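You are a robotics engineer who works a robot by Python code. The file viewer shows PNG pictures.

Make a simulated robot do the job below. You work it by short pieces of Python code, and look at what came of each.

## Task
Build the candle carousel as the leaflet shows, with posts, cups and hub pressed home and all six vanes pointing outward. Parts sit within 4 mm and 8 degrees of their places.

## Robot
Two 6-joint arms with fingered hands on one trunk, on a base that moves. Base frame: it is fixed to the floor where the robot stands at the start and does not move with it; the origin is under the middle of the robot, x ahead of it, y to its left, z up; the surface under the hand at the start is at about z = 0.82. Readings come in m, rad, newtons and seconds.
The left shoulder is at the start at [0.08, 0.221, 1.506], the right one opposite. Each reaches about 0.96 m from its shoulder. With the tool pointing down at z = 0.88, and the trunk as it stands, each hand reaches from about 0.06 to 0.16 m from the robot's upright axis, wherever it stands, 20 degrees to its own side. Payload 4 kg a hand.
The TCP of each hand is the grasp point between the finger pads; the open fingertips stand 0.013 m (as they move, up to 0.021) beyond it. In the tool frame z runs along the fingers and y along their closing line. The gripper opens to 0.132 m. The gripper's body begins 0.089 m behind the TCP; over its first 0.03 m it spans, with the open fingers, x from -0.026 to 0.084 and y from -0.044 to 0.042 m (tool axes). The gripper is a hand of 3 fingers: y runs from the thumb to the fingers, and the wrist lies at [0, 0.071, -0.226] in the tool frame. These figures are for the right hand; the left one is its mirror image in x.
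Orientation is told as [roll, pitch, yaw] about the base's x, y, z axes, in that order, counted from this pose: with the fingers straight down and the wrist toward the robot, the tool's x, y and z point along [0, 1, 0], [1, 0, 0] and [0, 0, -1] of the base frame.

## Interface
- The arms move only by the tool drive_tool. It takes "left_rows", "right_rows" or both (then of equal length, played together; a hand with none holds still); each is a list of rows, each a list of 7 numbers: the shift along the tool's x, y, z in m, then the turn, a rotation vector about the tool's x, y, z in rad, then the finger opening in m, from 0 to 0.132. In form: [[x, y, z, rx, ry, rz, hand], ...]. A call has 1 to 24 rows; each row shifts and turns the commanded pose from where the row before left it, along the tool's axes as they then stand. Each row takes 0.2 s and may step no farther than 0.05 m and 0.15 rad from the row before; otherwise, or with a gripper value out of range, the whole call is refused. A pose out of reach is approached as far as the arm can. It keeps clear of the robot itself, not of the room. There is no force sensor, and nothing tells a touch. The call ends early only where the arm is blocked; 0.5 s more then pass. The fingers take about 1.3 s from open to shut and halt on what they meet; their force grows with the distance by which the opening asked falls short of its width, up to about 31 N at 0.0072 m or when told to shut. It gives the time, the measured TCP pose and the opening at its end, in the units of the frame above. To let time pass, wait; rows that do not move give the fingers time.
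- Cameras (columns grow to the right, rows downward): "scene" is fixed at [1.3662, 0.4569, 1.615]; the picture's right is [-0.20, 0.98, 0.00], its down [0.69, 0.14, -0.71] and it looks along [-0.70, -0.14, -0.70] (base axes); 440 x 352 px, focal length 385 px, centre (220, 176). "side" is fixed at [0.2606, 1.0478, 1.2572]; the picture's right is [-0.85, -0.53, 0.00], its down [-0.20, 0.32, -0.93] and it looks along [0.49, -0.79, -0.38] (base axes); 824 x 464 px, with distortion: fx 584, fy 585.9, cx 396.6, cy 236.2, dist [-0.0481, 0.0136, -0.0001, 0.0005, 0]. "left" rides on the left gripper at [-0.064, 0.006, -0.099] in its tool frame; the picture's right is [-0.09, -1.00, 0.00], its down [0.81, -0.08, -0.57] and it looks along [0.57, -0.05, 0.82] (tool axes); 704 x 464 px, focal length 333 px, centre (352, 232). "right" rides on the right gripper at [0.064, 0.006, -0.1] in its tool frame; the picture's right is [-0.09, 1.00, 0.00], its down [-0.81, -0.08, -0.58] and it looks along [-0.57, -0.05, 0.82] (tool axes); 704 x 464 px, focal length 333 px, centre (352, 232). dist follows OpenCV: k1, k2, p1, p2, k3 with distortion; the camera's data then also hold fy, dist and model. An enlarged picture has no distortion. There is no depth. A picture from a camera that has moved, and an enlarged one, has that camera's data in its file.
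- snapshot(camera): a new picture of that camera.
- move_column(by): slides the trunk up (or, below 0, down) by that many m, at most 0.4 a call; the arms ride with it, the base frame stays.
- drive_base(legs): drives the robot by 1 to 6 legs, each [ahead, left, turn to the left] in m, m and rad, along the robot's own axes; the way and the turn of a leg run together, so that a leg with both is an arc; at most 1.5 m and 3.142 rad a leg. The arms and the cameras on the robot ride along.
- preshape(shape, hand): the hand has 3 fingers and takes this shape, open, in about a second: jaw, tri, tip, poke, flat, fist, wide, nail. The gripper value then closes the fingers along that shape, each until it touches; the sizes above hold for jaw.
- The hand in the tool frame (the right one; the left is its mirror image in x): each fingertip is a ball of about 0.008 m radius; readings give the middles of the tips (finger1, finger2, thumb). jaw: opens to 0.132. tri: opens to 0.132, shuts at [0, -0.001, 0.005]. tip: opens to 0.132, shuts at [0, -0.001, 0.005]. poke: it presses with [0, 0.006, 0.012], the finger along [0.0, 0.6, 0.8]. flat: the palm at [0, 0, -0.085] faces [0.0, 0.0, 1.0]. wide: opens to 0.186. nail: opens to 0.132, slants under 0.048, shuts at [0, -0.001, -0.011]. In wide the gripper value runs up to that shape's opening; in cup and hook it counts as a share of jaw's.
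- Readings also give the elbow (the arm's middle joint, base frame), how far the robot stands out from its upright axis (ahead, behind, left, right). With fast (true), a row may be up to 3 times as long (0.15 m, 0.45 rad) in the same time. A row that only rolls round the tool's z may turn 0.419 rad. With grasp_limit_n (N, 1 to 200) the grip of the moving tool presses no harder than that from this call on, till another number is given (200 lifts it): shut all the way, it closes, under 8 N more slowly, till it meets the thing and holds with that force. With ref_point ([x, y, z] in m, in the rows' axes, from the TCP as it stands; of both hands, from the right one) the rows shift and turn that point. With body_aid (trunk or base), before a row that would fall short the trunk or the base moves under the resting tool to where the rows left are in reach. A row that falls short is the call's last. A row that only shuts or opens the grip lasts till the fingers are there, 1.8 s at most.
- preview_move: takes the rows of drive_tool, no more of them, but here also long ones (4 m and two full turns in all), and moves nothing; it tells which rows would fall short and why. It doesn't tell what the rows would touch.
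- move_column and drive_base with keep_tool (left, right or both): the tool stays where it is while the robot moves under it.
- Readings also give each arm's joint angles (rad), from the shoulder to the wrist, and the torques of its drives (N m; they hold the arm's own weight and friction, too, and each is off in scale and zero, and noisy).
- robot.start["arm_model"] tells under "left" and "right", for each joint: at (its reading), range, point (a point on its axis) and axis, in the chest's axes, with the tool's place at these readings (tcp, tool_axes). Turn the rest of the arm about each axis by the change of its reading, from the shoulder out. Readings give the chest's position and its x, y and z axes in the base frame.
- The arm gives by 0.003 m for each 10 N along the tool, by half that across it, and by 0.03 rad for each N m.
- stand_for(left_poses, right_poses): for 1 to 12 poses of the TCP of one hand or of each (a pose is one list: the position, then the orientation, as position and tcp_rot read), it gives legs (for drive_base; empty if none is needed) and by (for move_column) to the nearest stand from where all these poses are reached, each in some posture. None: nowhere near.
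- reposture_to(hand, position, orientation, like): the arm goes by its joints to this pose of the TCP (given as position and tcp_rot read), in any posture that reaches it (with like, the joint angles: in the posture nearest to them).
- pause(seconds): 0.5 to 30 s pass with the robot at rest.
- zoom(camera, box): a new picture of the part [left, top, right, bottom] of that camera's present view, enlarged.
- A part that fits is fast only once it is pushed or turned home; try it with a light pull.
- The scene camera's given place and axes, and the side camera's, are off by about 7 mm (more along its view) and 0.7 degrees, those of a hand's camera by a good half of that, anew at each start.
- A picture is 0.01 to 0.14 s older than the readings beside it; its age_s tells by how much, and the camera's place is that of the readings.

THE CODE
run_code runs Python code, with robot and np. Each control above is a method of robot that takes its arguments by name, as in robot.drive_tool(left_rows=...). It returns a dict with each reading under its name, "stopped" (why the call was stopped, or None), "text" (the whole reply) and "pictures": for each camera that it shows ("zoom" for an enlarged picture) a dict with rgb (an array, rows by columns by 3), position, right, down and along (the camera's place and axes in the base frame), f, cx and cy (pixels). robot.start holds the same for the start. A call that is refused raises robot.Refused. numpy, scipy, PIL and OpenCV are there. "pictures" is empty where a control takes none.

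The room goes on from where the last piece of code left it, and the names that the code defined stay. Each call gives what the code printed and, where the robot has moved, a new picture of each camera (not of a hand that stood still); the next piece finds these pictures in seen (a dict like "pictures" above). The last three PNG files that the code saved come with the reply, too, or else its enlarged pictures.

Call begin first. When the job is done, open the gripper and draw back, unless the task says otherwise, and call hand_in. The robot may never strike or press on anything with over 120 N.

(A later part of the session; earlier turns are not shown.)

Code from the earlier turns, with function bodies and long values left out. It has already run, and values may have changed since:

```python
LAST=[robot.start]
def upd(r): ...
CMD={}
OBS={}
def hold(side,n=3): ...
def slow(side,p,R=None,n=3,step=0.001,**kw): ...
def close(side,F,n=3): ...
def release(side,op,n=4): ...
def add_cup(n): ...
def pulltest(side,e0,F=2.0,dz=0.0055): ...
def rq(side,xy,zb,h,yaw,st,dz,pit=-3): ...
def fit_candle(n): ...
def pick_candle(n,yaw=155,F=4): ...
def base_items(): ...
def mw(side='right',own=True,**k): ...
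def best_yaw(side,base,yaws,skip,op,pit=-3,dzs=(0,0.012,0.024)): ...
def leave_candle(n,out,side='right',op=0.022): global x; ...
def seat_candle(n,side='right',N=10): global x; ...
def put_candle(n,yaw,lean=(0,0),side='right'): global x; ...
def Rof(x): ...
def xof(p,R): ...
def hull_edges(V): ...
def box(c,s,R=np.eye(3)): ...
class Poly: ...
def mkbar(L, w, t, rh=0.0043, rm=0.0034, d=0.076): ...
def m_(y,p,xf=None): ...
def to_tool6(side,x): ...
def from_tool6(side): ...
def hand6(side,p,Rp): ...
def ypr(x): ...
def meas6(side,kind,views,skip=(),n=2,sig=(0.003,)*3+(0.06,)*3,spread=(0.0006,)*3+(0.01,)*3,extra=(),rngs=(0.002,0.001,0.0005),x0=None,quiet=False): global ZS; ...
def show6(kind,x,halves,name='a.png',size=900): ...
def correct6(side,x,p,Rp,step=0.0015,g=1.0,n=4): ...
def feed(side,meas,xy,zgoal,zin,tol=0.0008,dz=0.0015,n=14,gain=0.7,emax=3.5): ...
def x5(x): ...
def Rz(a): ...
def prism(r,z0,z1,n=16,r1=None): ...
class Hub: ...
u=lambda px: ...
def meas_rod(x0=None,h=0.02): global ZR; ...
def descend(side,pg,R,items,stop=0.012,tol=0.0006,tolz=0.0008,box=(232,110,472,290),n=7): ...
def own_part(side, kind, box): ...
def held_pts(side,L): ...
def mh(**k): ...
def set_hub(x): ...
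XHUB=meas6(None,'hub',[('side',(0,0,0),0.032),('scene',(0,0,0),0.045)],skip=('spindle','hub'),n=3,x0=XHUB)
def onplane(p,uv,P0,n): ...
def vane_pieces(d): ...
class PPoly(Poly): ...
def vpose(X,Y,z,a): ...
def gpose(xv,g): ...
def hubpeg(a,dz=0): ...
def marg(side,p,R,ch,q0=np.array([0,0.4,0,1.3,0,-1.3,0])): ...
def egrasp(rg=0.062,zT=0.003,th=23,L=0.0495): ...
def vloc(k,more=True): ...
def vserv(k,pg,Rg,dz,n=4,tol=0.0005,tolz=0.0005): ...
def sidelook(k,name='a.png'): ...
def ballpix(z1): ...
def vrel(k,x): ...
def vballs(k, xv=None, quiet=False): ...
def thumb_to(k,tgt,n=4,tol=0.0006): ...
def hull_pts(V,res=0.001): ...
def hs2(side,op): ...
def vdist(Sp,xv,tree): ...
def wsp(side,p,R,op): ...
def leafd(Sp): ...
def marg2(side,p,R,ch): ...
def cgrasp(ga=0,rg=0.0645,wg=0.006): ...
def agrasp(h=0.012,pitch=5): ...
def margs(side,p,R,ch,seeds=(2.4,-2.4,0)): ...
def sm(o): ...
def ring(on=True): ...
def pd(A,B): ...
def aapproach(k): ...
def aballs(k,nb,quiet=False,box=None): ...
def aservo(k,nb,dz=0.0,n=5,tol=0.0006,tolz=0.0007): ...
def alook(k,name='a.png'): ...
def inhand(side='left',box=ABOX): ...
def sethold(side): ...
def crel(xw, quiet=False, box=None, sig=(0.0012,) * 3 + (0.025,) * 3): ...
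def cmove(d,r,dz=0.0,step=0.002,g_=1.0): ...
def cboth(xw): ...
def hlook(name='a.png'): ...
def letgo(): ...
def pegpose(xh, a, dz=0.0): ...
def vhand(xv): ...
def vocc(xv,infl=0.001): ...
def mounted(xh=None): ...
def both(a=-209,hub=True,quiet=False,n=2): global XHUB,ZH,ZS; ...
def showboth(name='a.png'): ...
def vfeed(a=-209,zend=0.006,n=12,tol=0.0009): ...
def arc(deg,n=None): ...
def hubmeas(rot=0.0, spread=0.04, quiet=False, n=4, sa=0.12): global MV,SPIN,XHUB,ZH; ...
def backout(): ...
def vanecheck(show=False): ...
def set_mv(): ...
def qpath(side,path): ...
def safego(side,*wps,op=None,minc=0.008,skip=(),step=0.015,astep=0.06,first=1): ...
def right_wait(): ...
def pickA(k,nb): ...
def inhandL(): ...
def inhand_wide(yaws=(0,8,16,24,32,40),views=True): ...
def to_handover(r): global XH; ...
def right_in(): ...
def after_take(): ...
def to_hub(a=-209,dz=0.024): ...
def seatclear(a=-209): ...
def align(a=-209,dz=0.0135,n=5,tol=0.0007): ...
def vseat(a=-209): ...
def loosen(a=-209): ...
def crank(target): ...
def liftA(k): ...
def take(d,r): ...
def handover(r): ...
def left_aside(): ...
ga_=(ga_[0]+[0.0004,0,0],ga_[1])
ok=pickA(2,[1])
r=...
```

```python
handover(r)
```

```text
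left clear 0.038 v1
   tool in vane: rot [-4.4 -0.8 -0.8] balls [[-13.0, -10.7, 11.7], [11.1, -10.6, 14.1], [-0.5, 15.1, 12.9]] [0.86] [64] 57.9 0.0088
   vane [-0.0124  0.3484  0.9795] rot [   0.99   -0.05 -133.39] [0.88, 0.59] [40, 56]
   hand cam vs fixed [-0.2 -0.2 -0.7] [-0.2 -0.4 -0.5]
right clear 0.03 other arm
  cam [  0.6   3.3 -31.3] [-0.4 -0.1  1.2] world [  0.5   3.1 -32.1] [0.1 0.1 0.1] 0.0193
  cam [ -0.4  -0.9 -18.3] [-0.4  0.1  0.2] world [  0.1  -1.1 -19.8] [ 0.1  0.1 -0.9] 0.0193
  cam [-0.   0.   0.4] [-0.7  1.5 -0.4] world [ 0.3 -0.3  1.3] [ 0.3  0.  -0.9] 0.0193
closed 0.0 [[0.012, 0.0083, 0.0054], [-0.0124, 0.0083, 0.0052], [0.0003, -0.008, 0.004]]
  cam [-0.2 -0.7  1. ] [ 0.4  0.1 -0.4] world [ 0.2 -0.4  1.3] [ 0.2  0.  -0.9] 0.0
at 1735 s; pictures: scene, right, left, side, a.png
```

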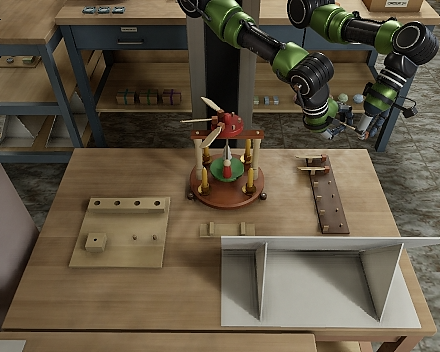

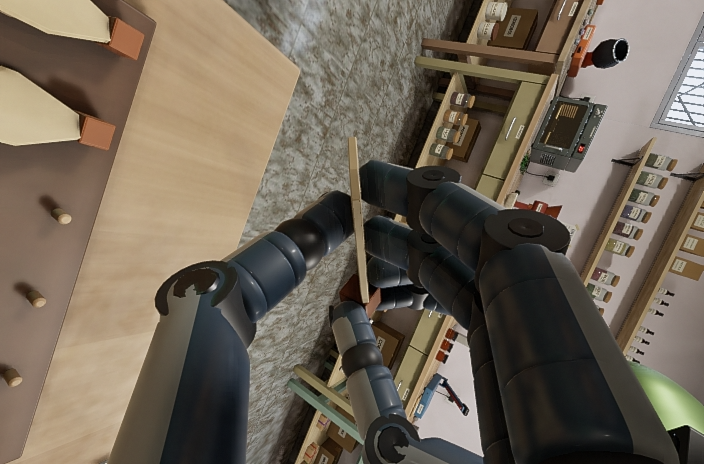

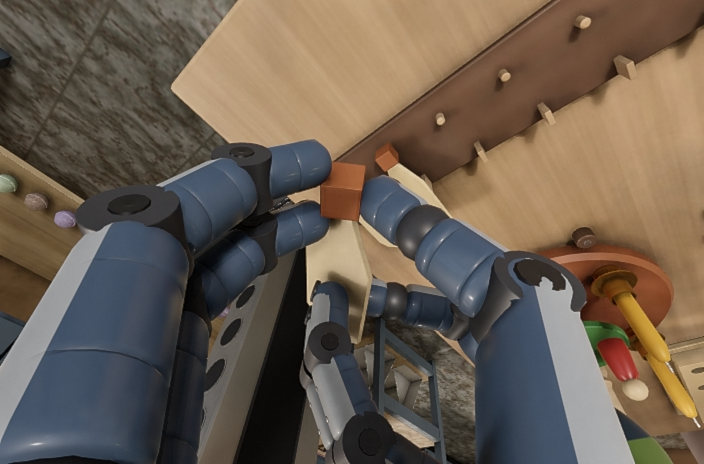

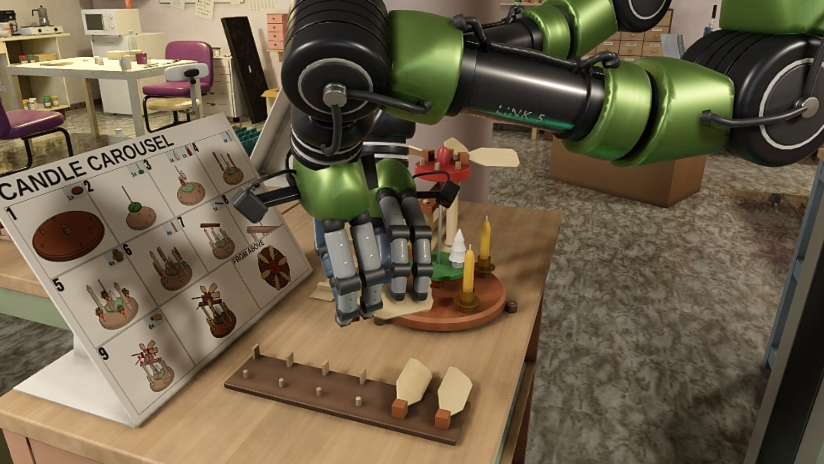

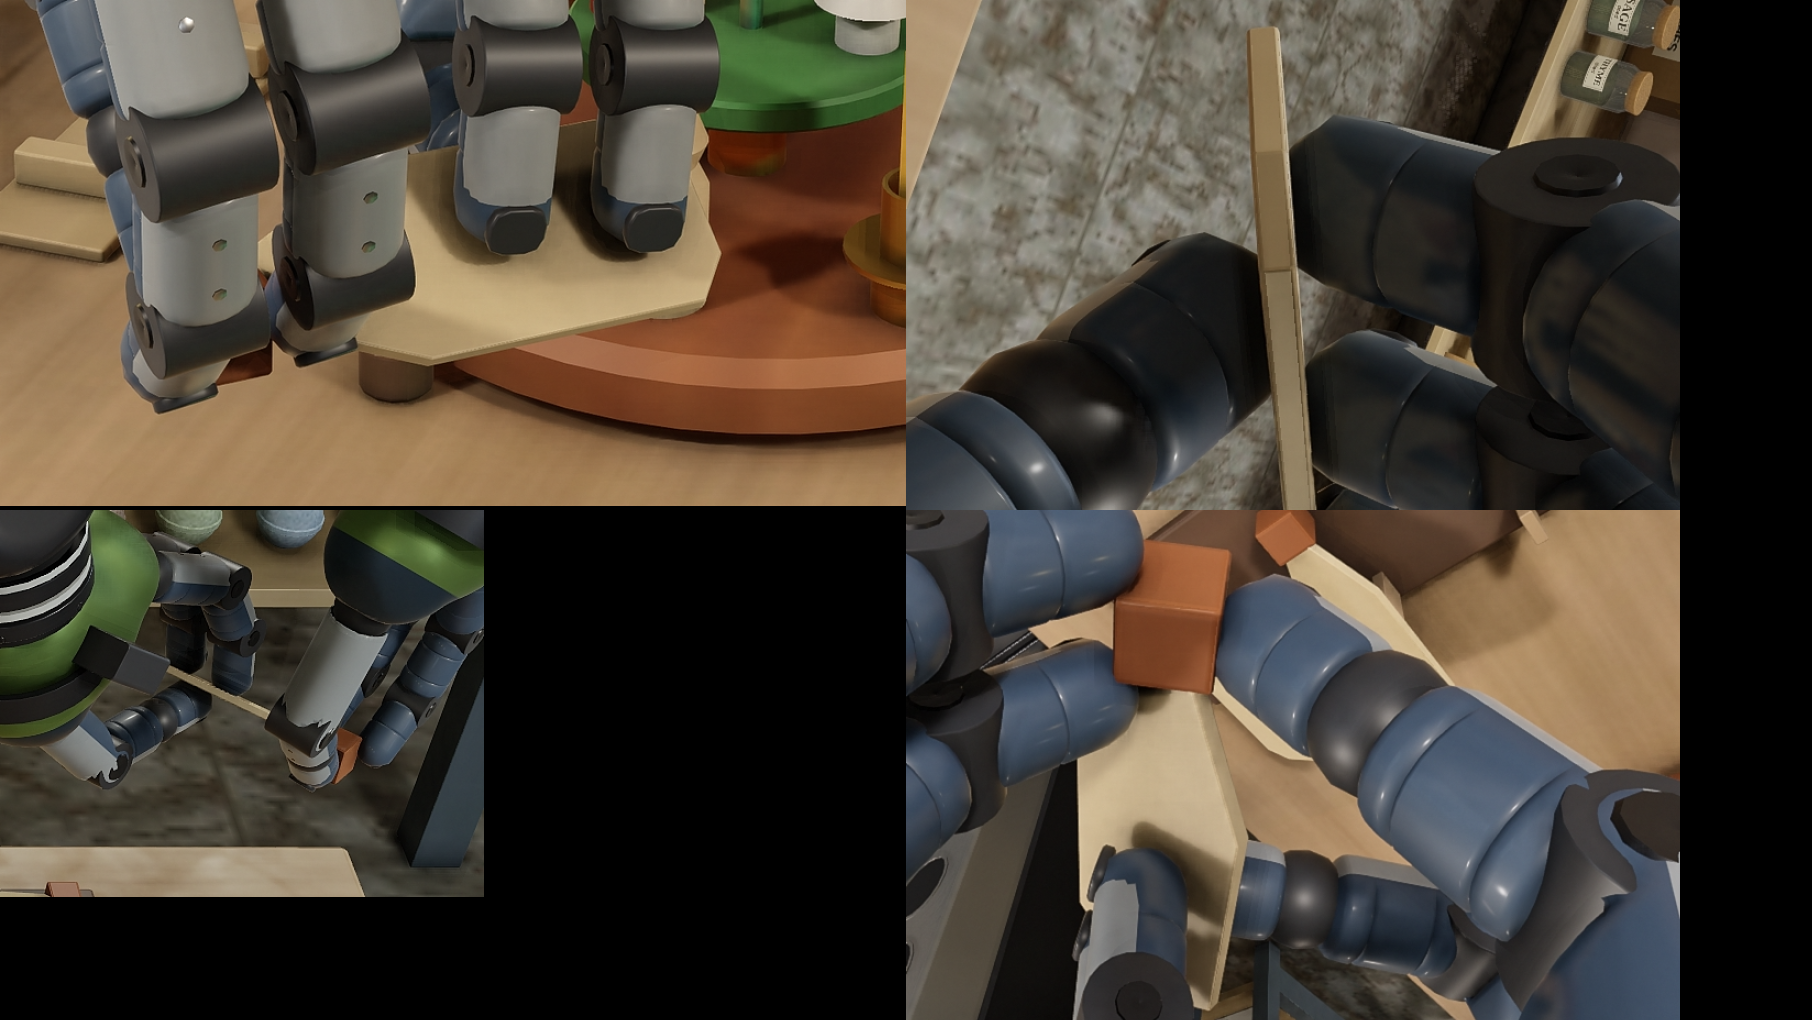

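```python
after_take(); left_aside(); hubmeas(0,spread=0.02,sa=0.06); to_hub(); both(n=3); seatclear(); ok=align(); both(sr=0.025); print(ok); showboth()
```

```text
vane [-0.0116  0.349   0.9806] rot [   3.81   -2.2  -133.51] hand [-57.5  -8.6  22.5] err [-3.   1.6  0.3] 0.0 [0.65, 0.76, 0.77] [65, 83, 83]
  moved [-1.   0.2  1.1] [ 2.4  1.4 -0.2]
left clear 0.048 other arm
  hub [ 0.0054 -0.0058  1.0347] [ 0.73 -0.41 31.79] [0.66, 0.58] [124, 113] total spin 180.1 vanes [ -29.  -88. -148.]
right clear 0.008 hubp2
  hub [ 0.0055 -0.0058  1.0347] [ 0.77 -0.48 31.83] [0.64, 0.54] | vane off [ 1.7  0.5 24.2] [ 0.1 -0.   1.1] [0.84, 0.67] [67, 82] hand [-57.8  -7.7  24.1] err [-2.8 -1.5  0.3]
room to neighbours [np.float64(0.0252), np.float64(0.023)]
  hub [ 0.0055 -0.0058  1.0347] [ 0.77 -0.48 31.83] - | vane off [-0.  -0.4 14.1] [-0.4 -0.5 -1.7] [0.88, 0.61] [72, 79] hand [-57.9 -10.7  21.8] err [-1.3  1.7  2.5]
  hub [ 0.0055 -0.0058  1.0347] [ 0.77 -0.48 31.83] - | vane off [ 2.3  0.5 12.9] [-0.1  0.2 -0.8] [0.79, 0.47] [71, 78] hand [-57.4 -10.2  21.5] err [-3.2  2.1  1.2]
  hub [ 0.0055 -0.0058  1.0347] [ 0.77 -0.48 31.83] - | vane off [ 0.4 -1.1 13.7] [0.  0.8 0.8] [0.59, 0.68] [68, 88] hand [-56.8  -7.7  22.7] err [-2.7  0.6  0.1]
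  hub [ 0.0055 -0.0058  1.0347] [ 0.77 -0.48 31.83] - | vane off [-0.4 -1.1 13.5] [0.1 0.7 0.8] [0.61, 0.65] [66, 88] hand [-57.4  -8.3  21.9] err [-2.1  2.2  0.1]
  hub [ 0.0055 -0.0058  1.0347] [ 0.77 -0.48 31.83] - | vane off [-0.2 -0.2 13.2] [-0.1  0.8  0.8] [0.62, 0.69] [69, 89] hand [-55.9  -8.2  21.4] err [-0.6  1.6 -0.4]
  hub [ 0.0055 -0.0058  1.0347] [ 0.67 -0.55 31.94] [0.68, 0.58] | vane off [-0.1 -0.2 13.2] [-0.1  0.7  0.8] [0.5, 0.69] [68, 89] hand [-55.9  -8.2  21.4] err [-0.6  1.6 -0.4]
True
at 1757 s; pictures: scene, right, left, side, a.png
```

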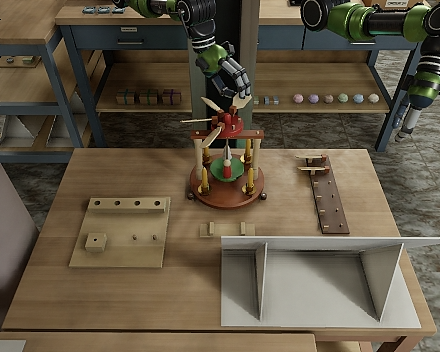

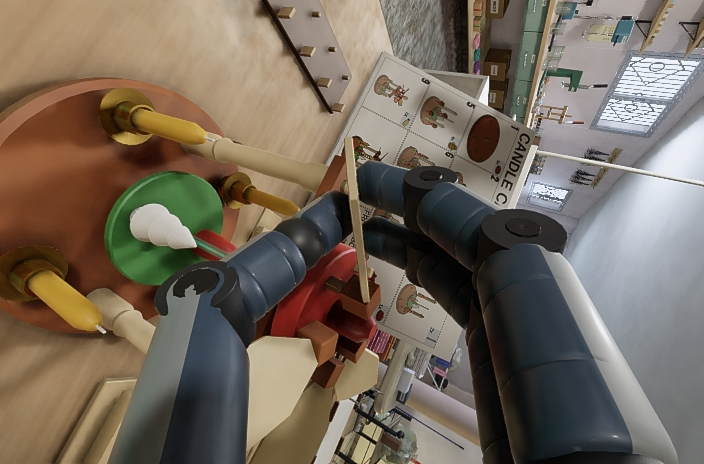

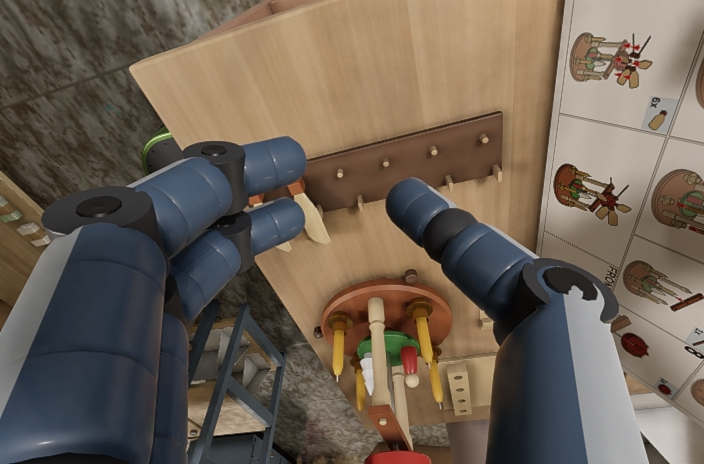

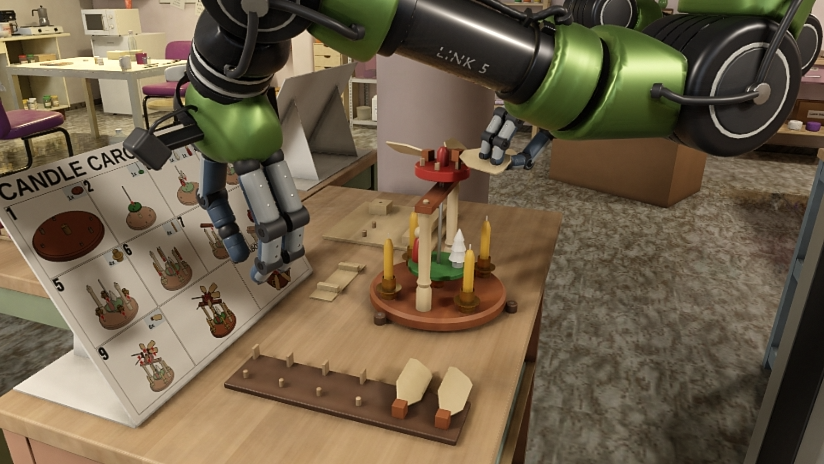

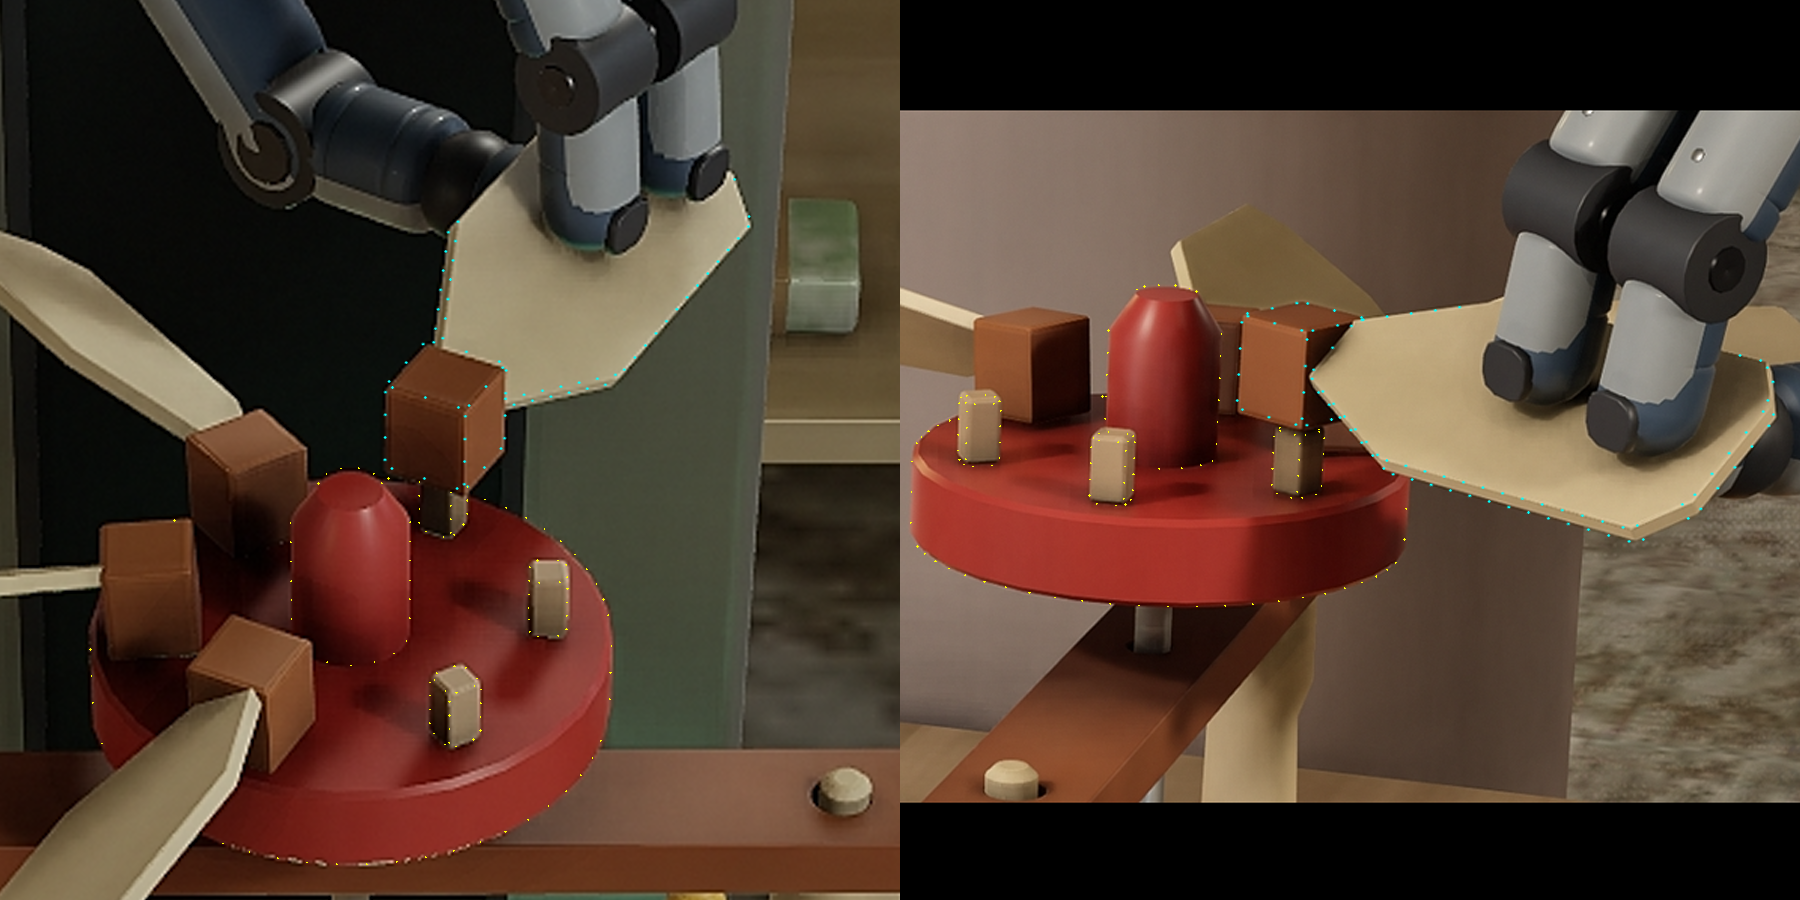

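```python
ok=vfeed() and vseat(); print(ok)
if ok: loosen()
else: showboth()
```

```text
hub [ 0.0055 -0.0058  1.0347] [ 0.67 -0.55 31.94] - | vane off [-0.5 -0.1 12.6] [-0.1  0.7  0.6] [0.65, 0.67] [68, 89] hand [-56.1  -9.8  21.8] err [-0.2  2.1  2. ]
  hub [ 0.0055 -0.0058  1.0347] [ 0.67 -0.55 31.94] - | vane off [ 0.   0.5 12.1] [-0.   0.8  0.7] [0.64, 0.63] [67, 89] hand [-56.8  -9.   20.9] err [-1.   2.2  1.8]
  hub [ 0.0055 -0.0058  1.0347] [ 0.67 -0.55 31.94] - | vane off [-0.2 -0.1 10.4] [0.3 0.6 0.5] [0.63, 0.56] [63, 87] hand [-56.2  -8.1  23.4] err [-1.3 -0.1  2.2]
  hub [ 0.0051 -0.0058  1.0347] [ 0.65 -0.62 31.79] [0.65, 0.56] | vane off [0.4 0.3 7.6] [-0.1 -0.2  0.5] [0.59, 0.62] [66, 88] hand [-57.   -9.1  23. ] err [-2.7  0.8  1.4]
  hub [ 0.0052 -0.0059  1.0348] [ 0.57 -0.65 32.  ] [0.64, 0.55] | vane off [0.4 0.1 5.9] [-0.6 -0.3  0.7] [0.6, 0.62] [67, 86] hand [-56.3  -7.9  24.1] err [-2.9 -1.   0.9]
  hub [ 0.0063 -0.0059  1.0347] [ 0.63 -0.4  32.06] [0.66, 0.58] | vane off [-0.1 -0.1  4.5] [-0.7 -0.1  0.5] [0.58, 0.63] [65, 86] hand [-58.7  -9.9  23. ] err [-2.8  2.1  2.1]
  hub [ 0.0066 -0.0059  1.0347] [ 0.76 -0.47 32.13] [0.64, 0.62] | vane off [ 0.6 -0.2  2.8] [-0.3 -0.   0.1] [0.51, 0.66] [65, 89] hand [-56.4  -8.7  22.9] err [-1.1  0.9  1.1]
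  hub [ 0.0064 -0.0059  1.0347] [ 0.74 -0.5  32.28] [0.6, 0.65] | vane off [ 0.2 -0.1  1.1] [-0.4  0.3  0.1] [0.57, 0.67] [65, 90] hand [-56.6  -9.8  22.5] err [-1.   1.6  1.7]
True
  hub [ 0.0055 -0.0059  1.0347] [ 0.68 -0.63 32.04] [0.67, 0.56] [95, 99] total spin 179.8 vanes [ -29.  -89. -148. -208.]
  vane at -29 off [-0.1 -0.3  1.6] rot [-0.4  3.6  0.2] [0.81, 0.8] [105, 92]
  vane at -89 off [-0.   0.   1.4] rot [-0.5  3.5 -0.2] [0.77, 0.62] [44, 50]
  vane at -148 off [-0.   0.2  1.5] rot [ 0.2  3.8 -0.1] [0.81, 0.73] [91, 26]
  vane at -208 off [ 0.1 -0.   1.4] rot [-0.   4.1 -0.2] [0.46, 0.64] [65, 86]
at 1767 s; pictures: scene, right, side, a.png
```

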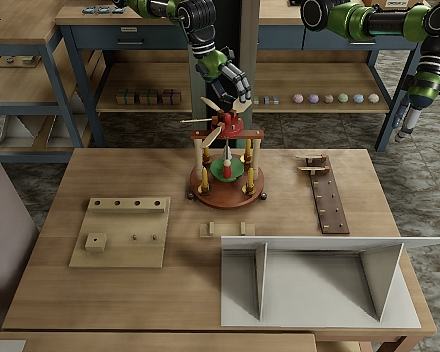

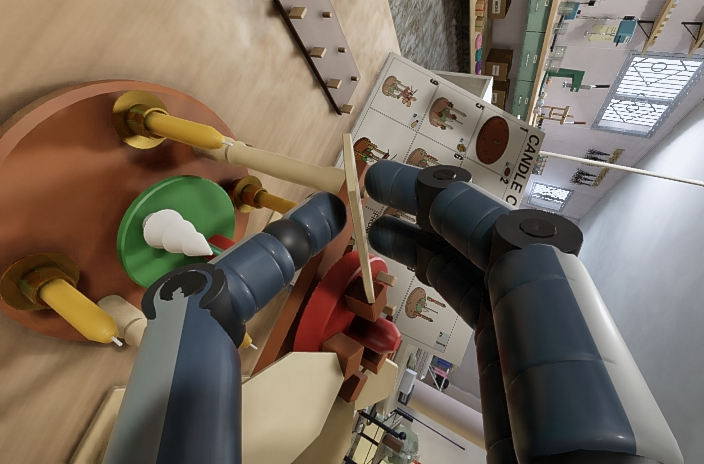

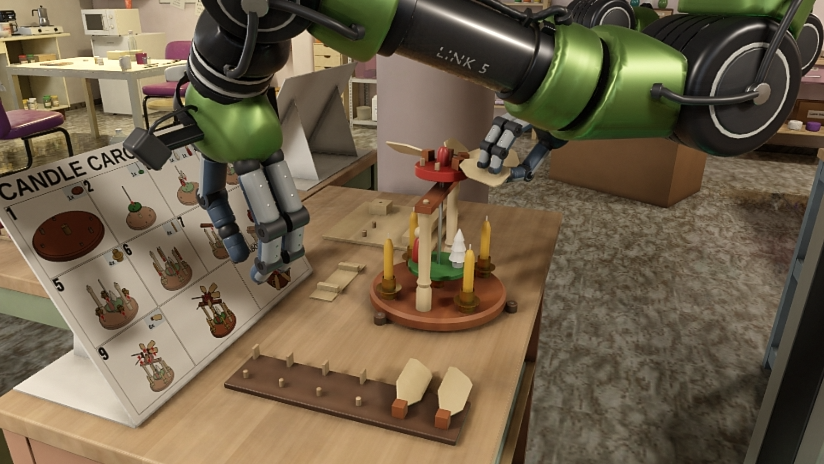

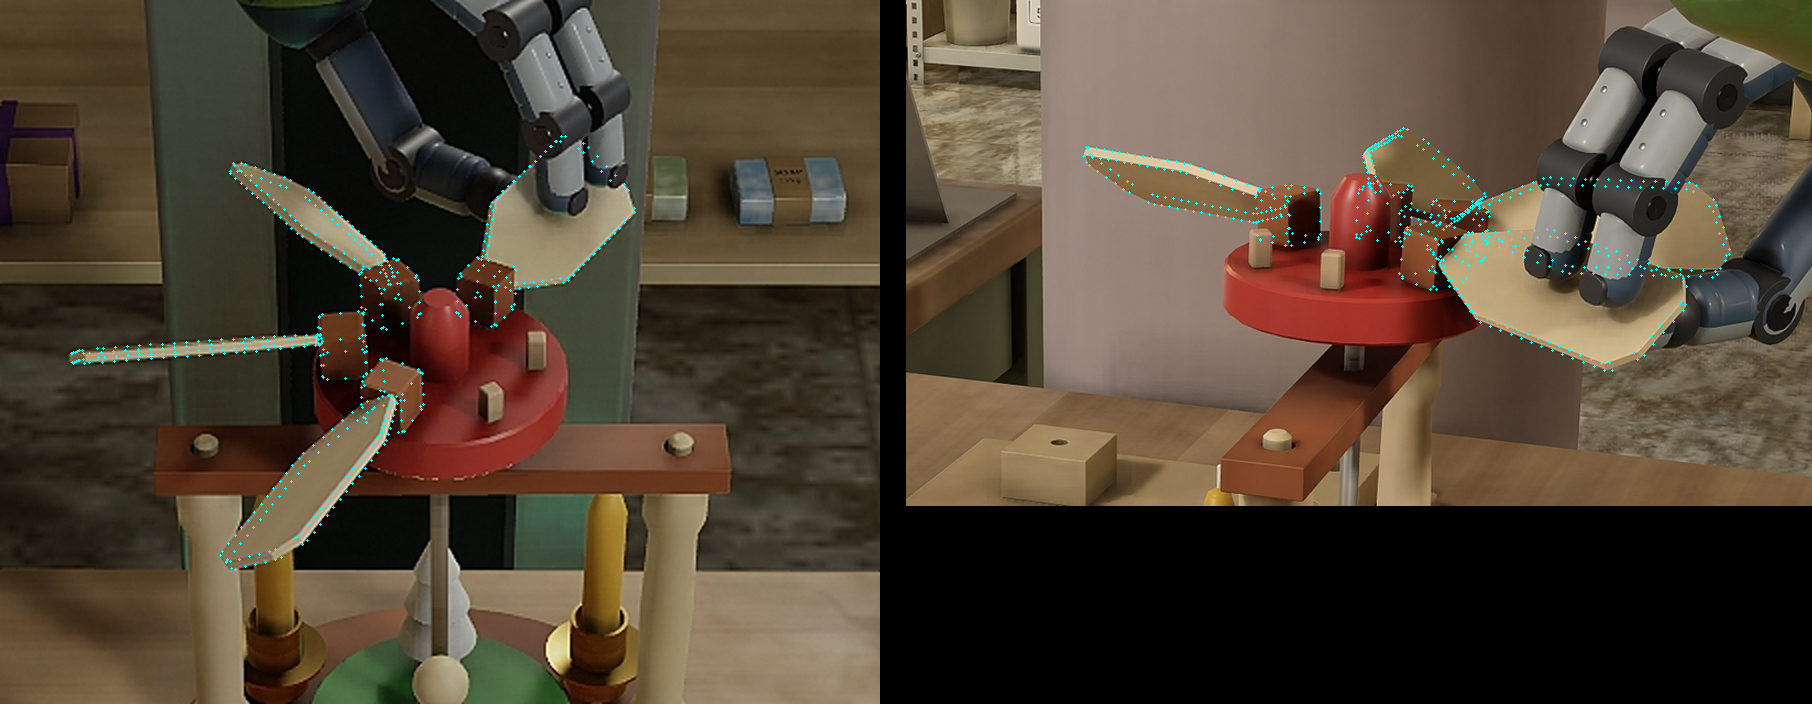

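```python
SPIN=180+ypr(XHUB)[2]-31.1; crank(240);
```

```text
hub [ 0.0053 -0.0058  1.0346] [ 1.09 -0.21  2.85] [0.75, 0.62] [100, 100] total spin 211.8 vanes [   2.  -58. -118. -177.]
  hub [ 0.0054 -0.0059  1.0348] [ 0.62 -0.4  30.08] [0.58, 0.58] [83, 103] total spin 239.0 vanes [  29.  -31.  -90. -150.]
backout clear ((0.0087, 'mv2_0', 1), np.float64(6.644548772744685e-14))
  hub [ 0.0054 -0.0059  1.0348] [ 0.48 -0.44 30.31] [0.64, 0.57] [80, 103] total spin 239.2 vanes [  29.  -30.  -90. -150.]
  vane at 29 off [ 0.3 -0.4  1.5] rot [-0.3  3.9  0.3] [0.88, 0.8] [73, 102]
  vane at -30 off [-0.1  0.5  1.4] rot [0.2 3.8 0.3] [0.83, 0.78] [103, 73]
  vane at -90 off [-0.2  0.3  1.2] rot [-0.4  3.9  0. ] [0.84, 0.78] [43, 50]
  vane at -150 off [-0.2  0.5  1.2] rot [-0.2  4.   0.1] [0.85, 0.62] [87, 97]
at 1777 s; pictures: scene, right, side, a.png
```

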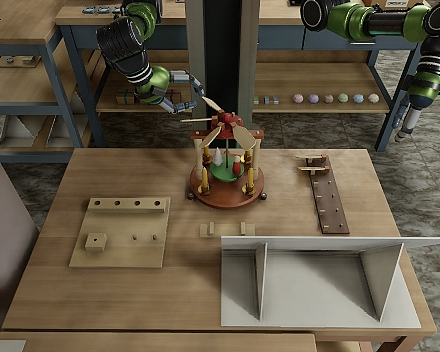

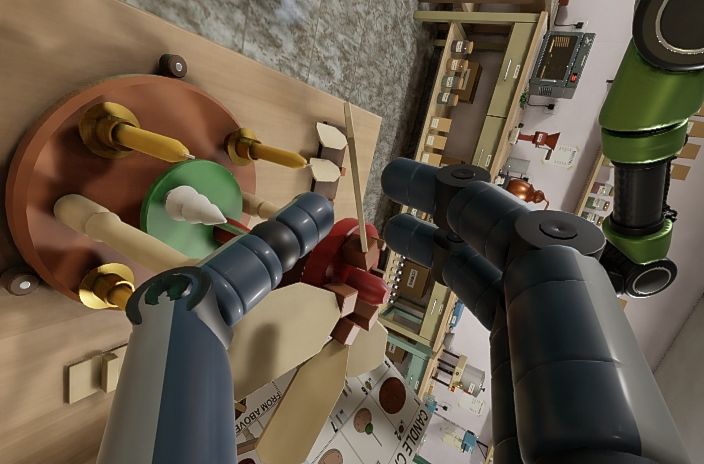

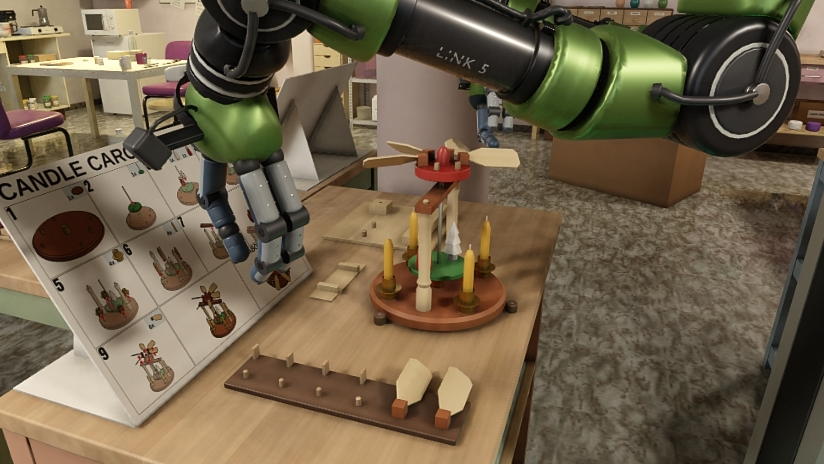

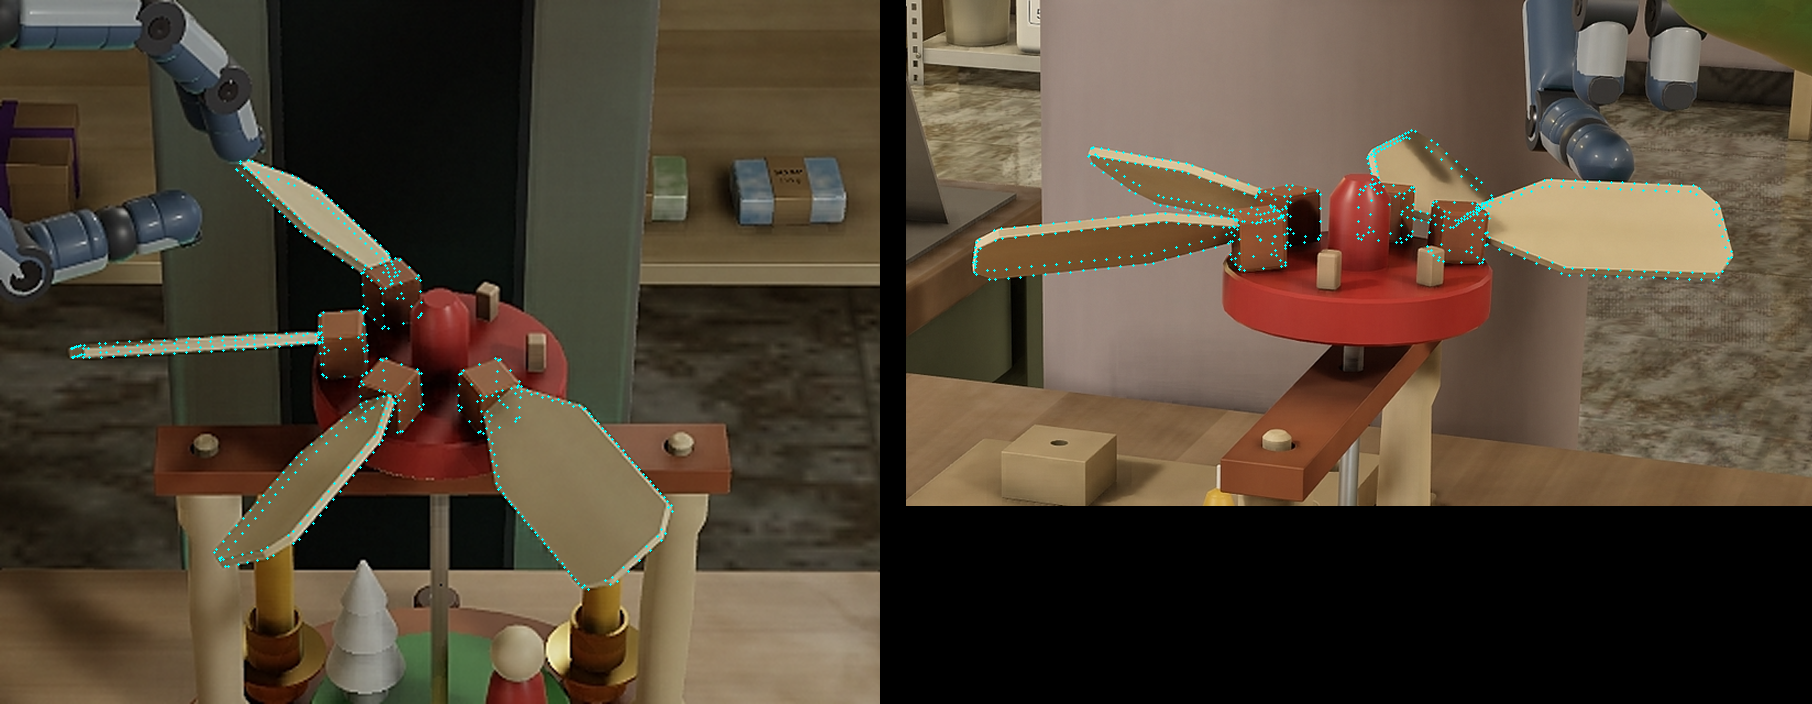

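```python
right_wait(); ok=pickA(1,[0]); print(ok)
if ok:
    r=liftA(1); alook(1)
```

```text
right clear 0.027 mv2_0
left clear 0.005 v1
  off [ 2.8 -0.1 18.8] rot [-0.1  0.  -0.1] vis-read [ 0.3 -0.3 -1.3] [0.75] [95] err [ 0.1 -2.5 -1.9]
  off [-1.3  2.2  3.8] rot [-0.3  0.  -0.1] vis-read [ 0.2 -1.1 -1.3] [0.84] [92] err [ 2.1  0.  -0.1]
  off [-0.4  0.4 -0.8] rot [-0.2  0.  -0.1] vis-read [-0.1  0.7 -0. ] [0.8] [92] err [ 2.8 -1.3 -2.2]
  off [ 0.6 -0.  -1.4] rot [-0.1  0.1 -0.1] vis-read [ 0.3  0.1 -2.1] [0.79] [92] err [ 2.4 -1.4 -1.2]
  off [-0.5 -0.7 -0.4] rot [-0.1  0.  -0.1] vis-read [ 0.3  0.3 -0.8] [0.84] [96] err [ 1.5 -1.  -2.4]
  off [-0.1 -0.   0.4] rot [-0.3  0.1 -0.1] vis-read [-0.1 -0.6 -1. ] [0.85] [95] err [ 2.3 -0.2 -1.6]
True
closed 0.0083 [[-0.0122, 0.0126, 0.0047], [0.0119, 0.0113, 0.0056], [0.0006, -0.0133, 0.005]]
Traceback (most recent call last):
  File "code269", line 3, in <module>
    r=liftA(1); alook(1)
  File "code259", line 2, in liftA
    close('left',4); assert 0.0085<LAST[0]['left_opening']<0.0125
                            ^^^^^^^^^^^^^^^^^^^^^^^^^^^^^^^^^^^^^
AssertionError
at 1794 s; pictures: scene, right, left, side, 3288_zoom.png, 3290_zoom.png, 3292_zoom.png
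```

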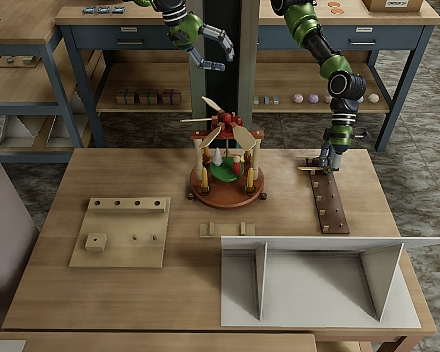

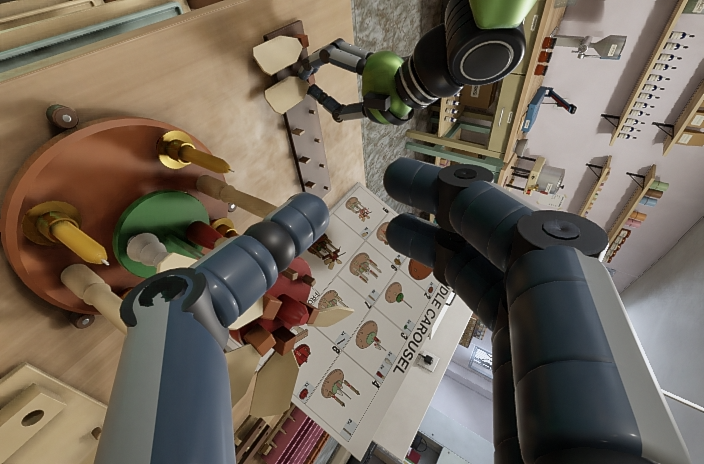

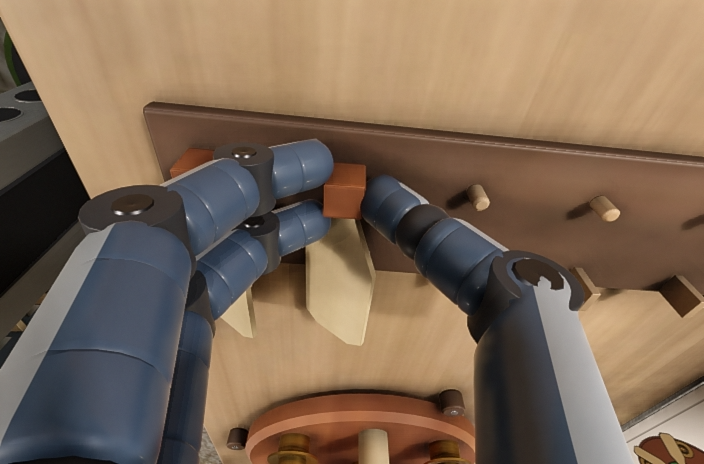

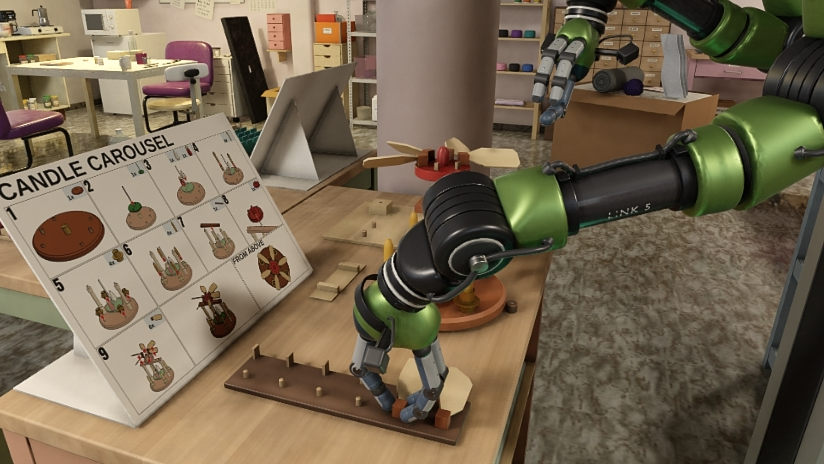

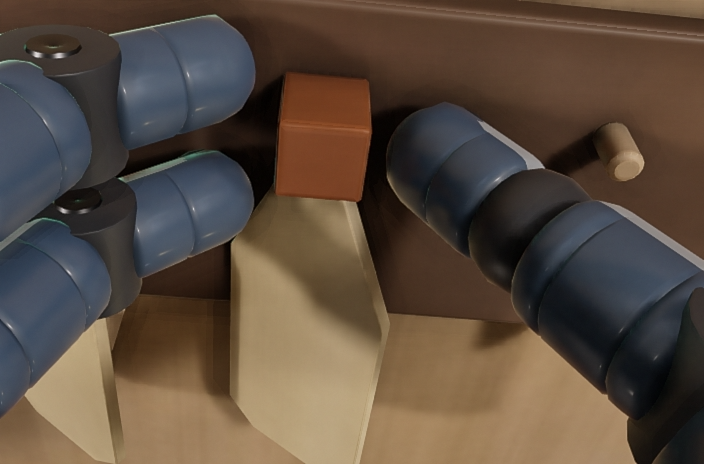

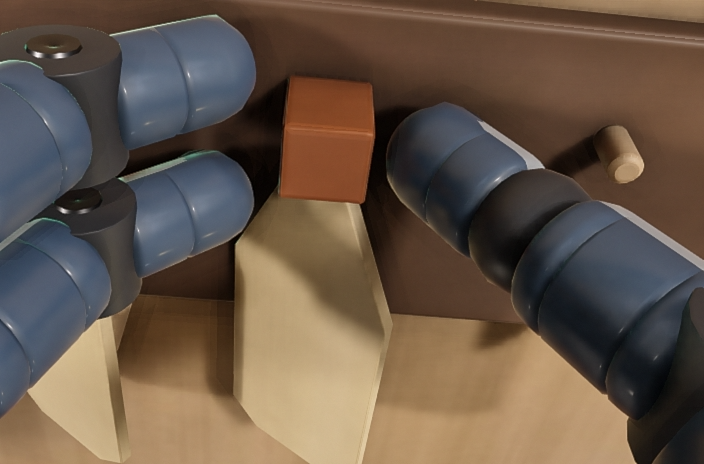

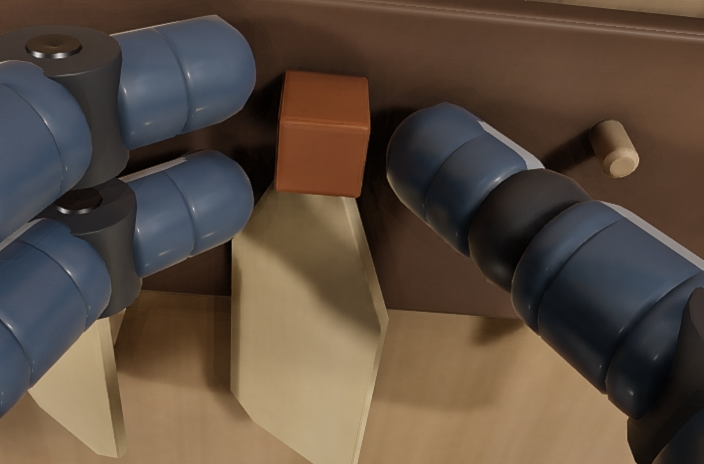

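```python
r=inhand_wide((0,4))
release('left',0.021,n=3); hold('left',2)
ok=aservo(1,[0],-0.0007,n=7,tol=0.0006,tolz=0.0005); print(ok)
def liftA(k):
    close('left',4); assert 0.0075<LAST[0]['left_opening']<0.0125
    r=inhand_wide((0,4))
    slow('left',CMD['left'][0]+[0,0,0.006],step=0.001); r=inhand_wide((2,8,14))
    slow('left',CMD['left'][0]+[0,0,0.007],step=0.001); upd(robot.pause(seconds=2)); r=inhand_wide((4,10,16,22,28))
    upd(robot.pause(seconds=3)); r2=inhand_wide((-r[2]-2,-r[2]+4)); sethold('left'); OBS.pop(f'v{k}',None)
    print('drift',(r2-r).round(1)); return r2
if ok:
    r=liftA(1); alook(1)
```

```text
tool in vane: rot [-1.6  0.7 -1. ] balls [[-12.6, -11.2, 12.2], [11.5, -10.3, 13.1], [0.6, 14.4, 12.1]] [0.93] [61] 55.8 0.0083
  off [ 0.1  0.2 -0.2] rot [-0.1 -0.  -0.4] vis-read [ 0.4  0.8 -1.3] [0.71] [94] err [ 2.2 -1.6 -2. ]
True
closed 0.0072 [[-0.0126, 0.0125, 0.0051], [0.0117, 0.0131, 0.0061], [0.0005, -0.0132, 0.0041]]
Traceback (most recent call last):
  File "code270", line 12, in <module>
    r=liftA(1); alook(1)
  File "code270", line 5, in liftA
    close('left',4); assert 0.0075<LAST[0]['left_opening']<0.0125
                            ^^^^^^^^^^^^^^^^^^^^^^^^^^^^^^^^^^^^^
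AssertionError
at 1799 s; pictures: scene, side, 3296_zoom.png, 3301_zoom.png
```

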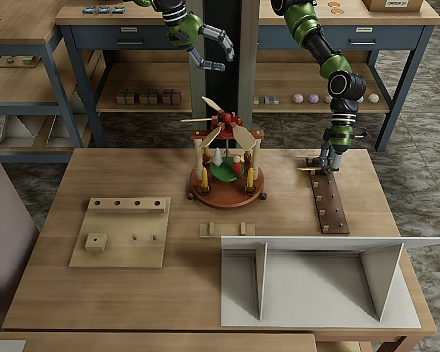

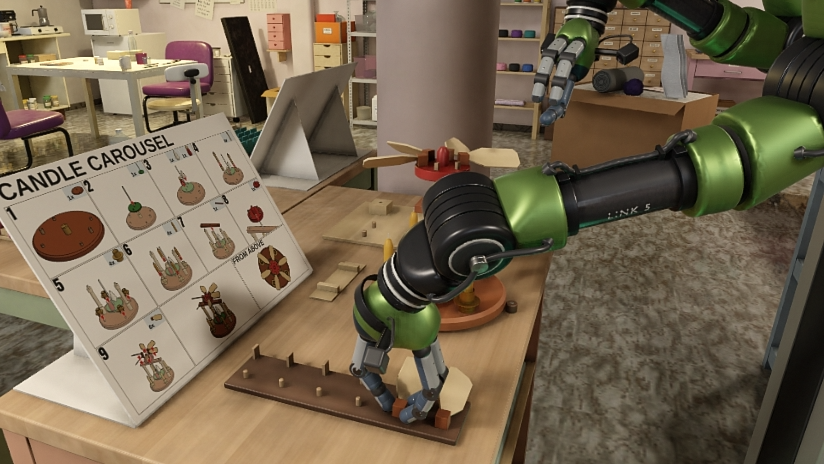

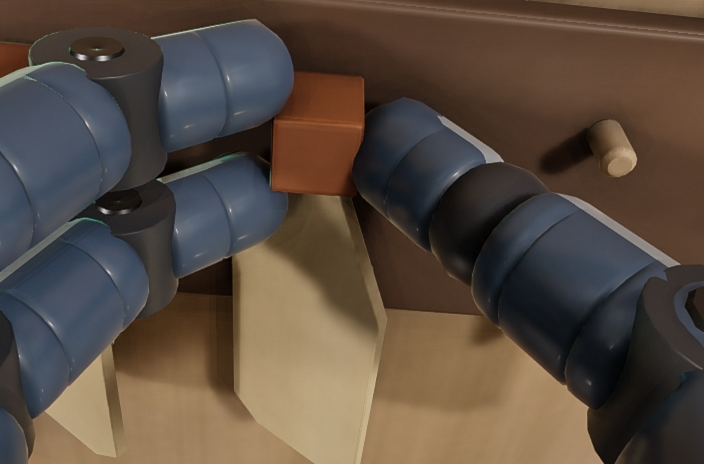

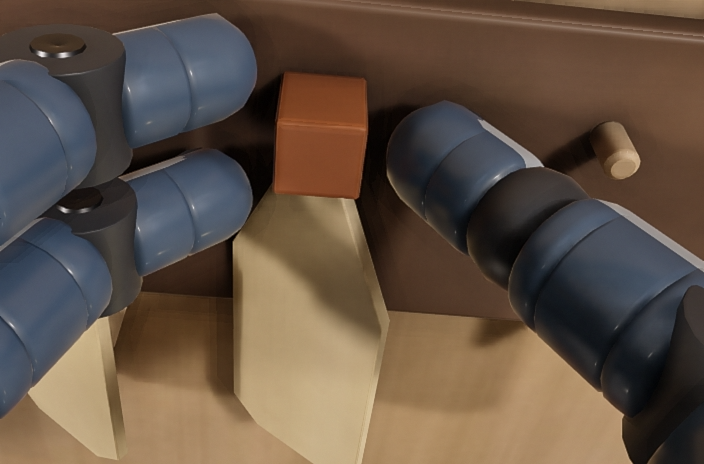

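```python
def liftA(k,doclose=True):
    if doclose: close('left',4)
    ft=np.array(LAST[0]['left_fingertips']); assert 0.0235<ft[:2,1].mean()-ft[2,1]<0.029
    r=inhand_wide((0,4))
    slow('left',CMD['left'][0]+[0,0,0.006],step=0.001); r=inhand_wide((2,8,14))
    slow('left',CMD['left'][0]+[0,0,0.007],step=0.001); upd(robot.pause(seconds=2)); r=inhand_wide((-3,4,10,16,22,28))
    upd(robot.pause(seconds=3)); r2=inhand_wide((-r[2]-2,-r[2]+4)); sethold('left'); OBS.pop(f'v{k}',None)
    print('drift',(r2-r).round(1)); return r2
r=liftA(1,False); alook(1)
```

```text
tool in vane: rot [-4.2  0.9 -3.5] balls [[-13.7, -10.3, 11.3], [10.6, -12.3, 12.1], [0.9, 14.7, 11.4]] [0.93] [57] 51.5 0.0072
   tool in vane: rot [-6.1  0.2 -4.3] balls [[-13.7, -9.0, 12.1], [10.1, -12.3, 13.2], [0.8, 14.8, 11.4]] [0.89] [62] 54.2 0.0071
   tool in vane: rot [-4.6  1.1 -9.8] balls [[-14.7, -7.0, 11.9], [8.4, -12.7, 12.4], [1.6, 15.2, 11.8]] [0.92] [60] 51.2 0.0067
   tool in vane: rot [-4.6  1.  -9.8] balls [[-13.7, -5.5, 12.2], [8.5, -12.6, 12.3], [1.7, 15.3, 11.7]] [0.88] [59] 50.1 0.0067
drift [-0.  -0.1 -0.1]
at 1807 s; pictures: scene, left, side, a.png
```

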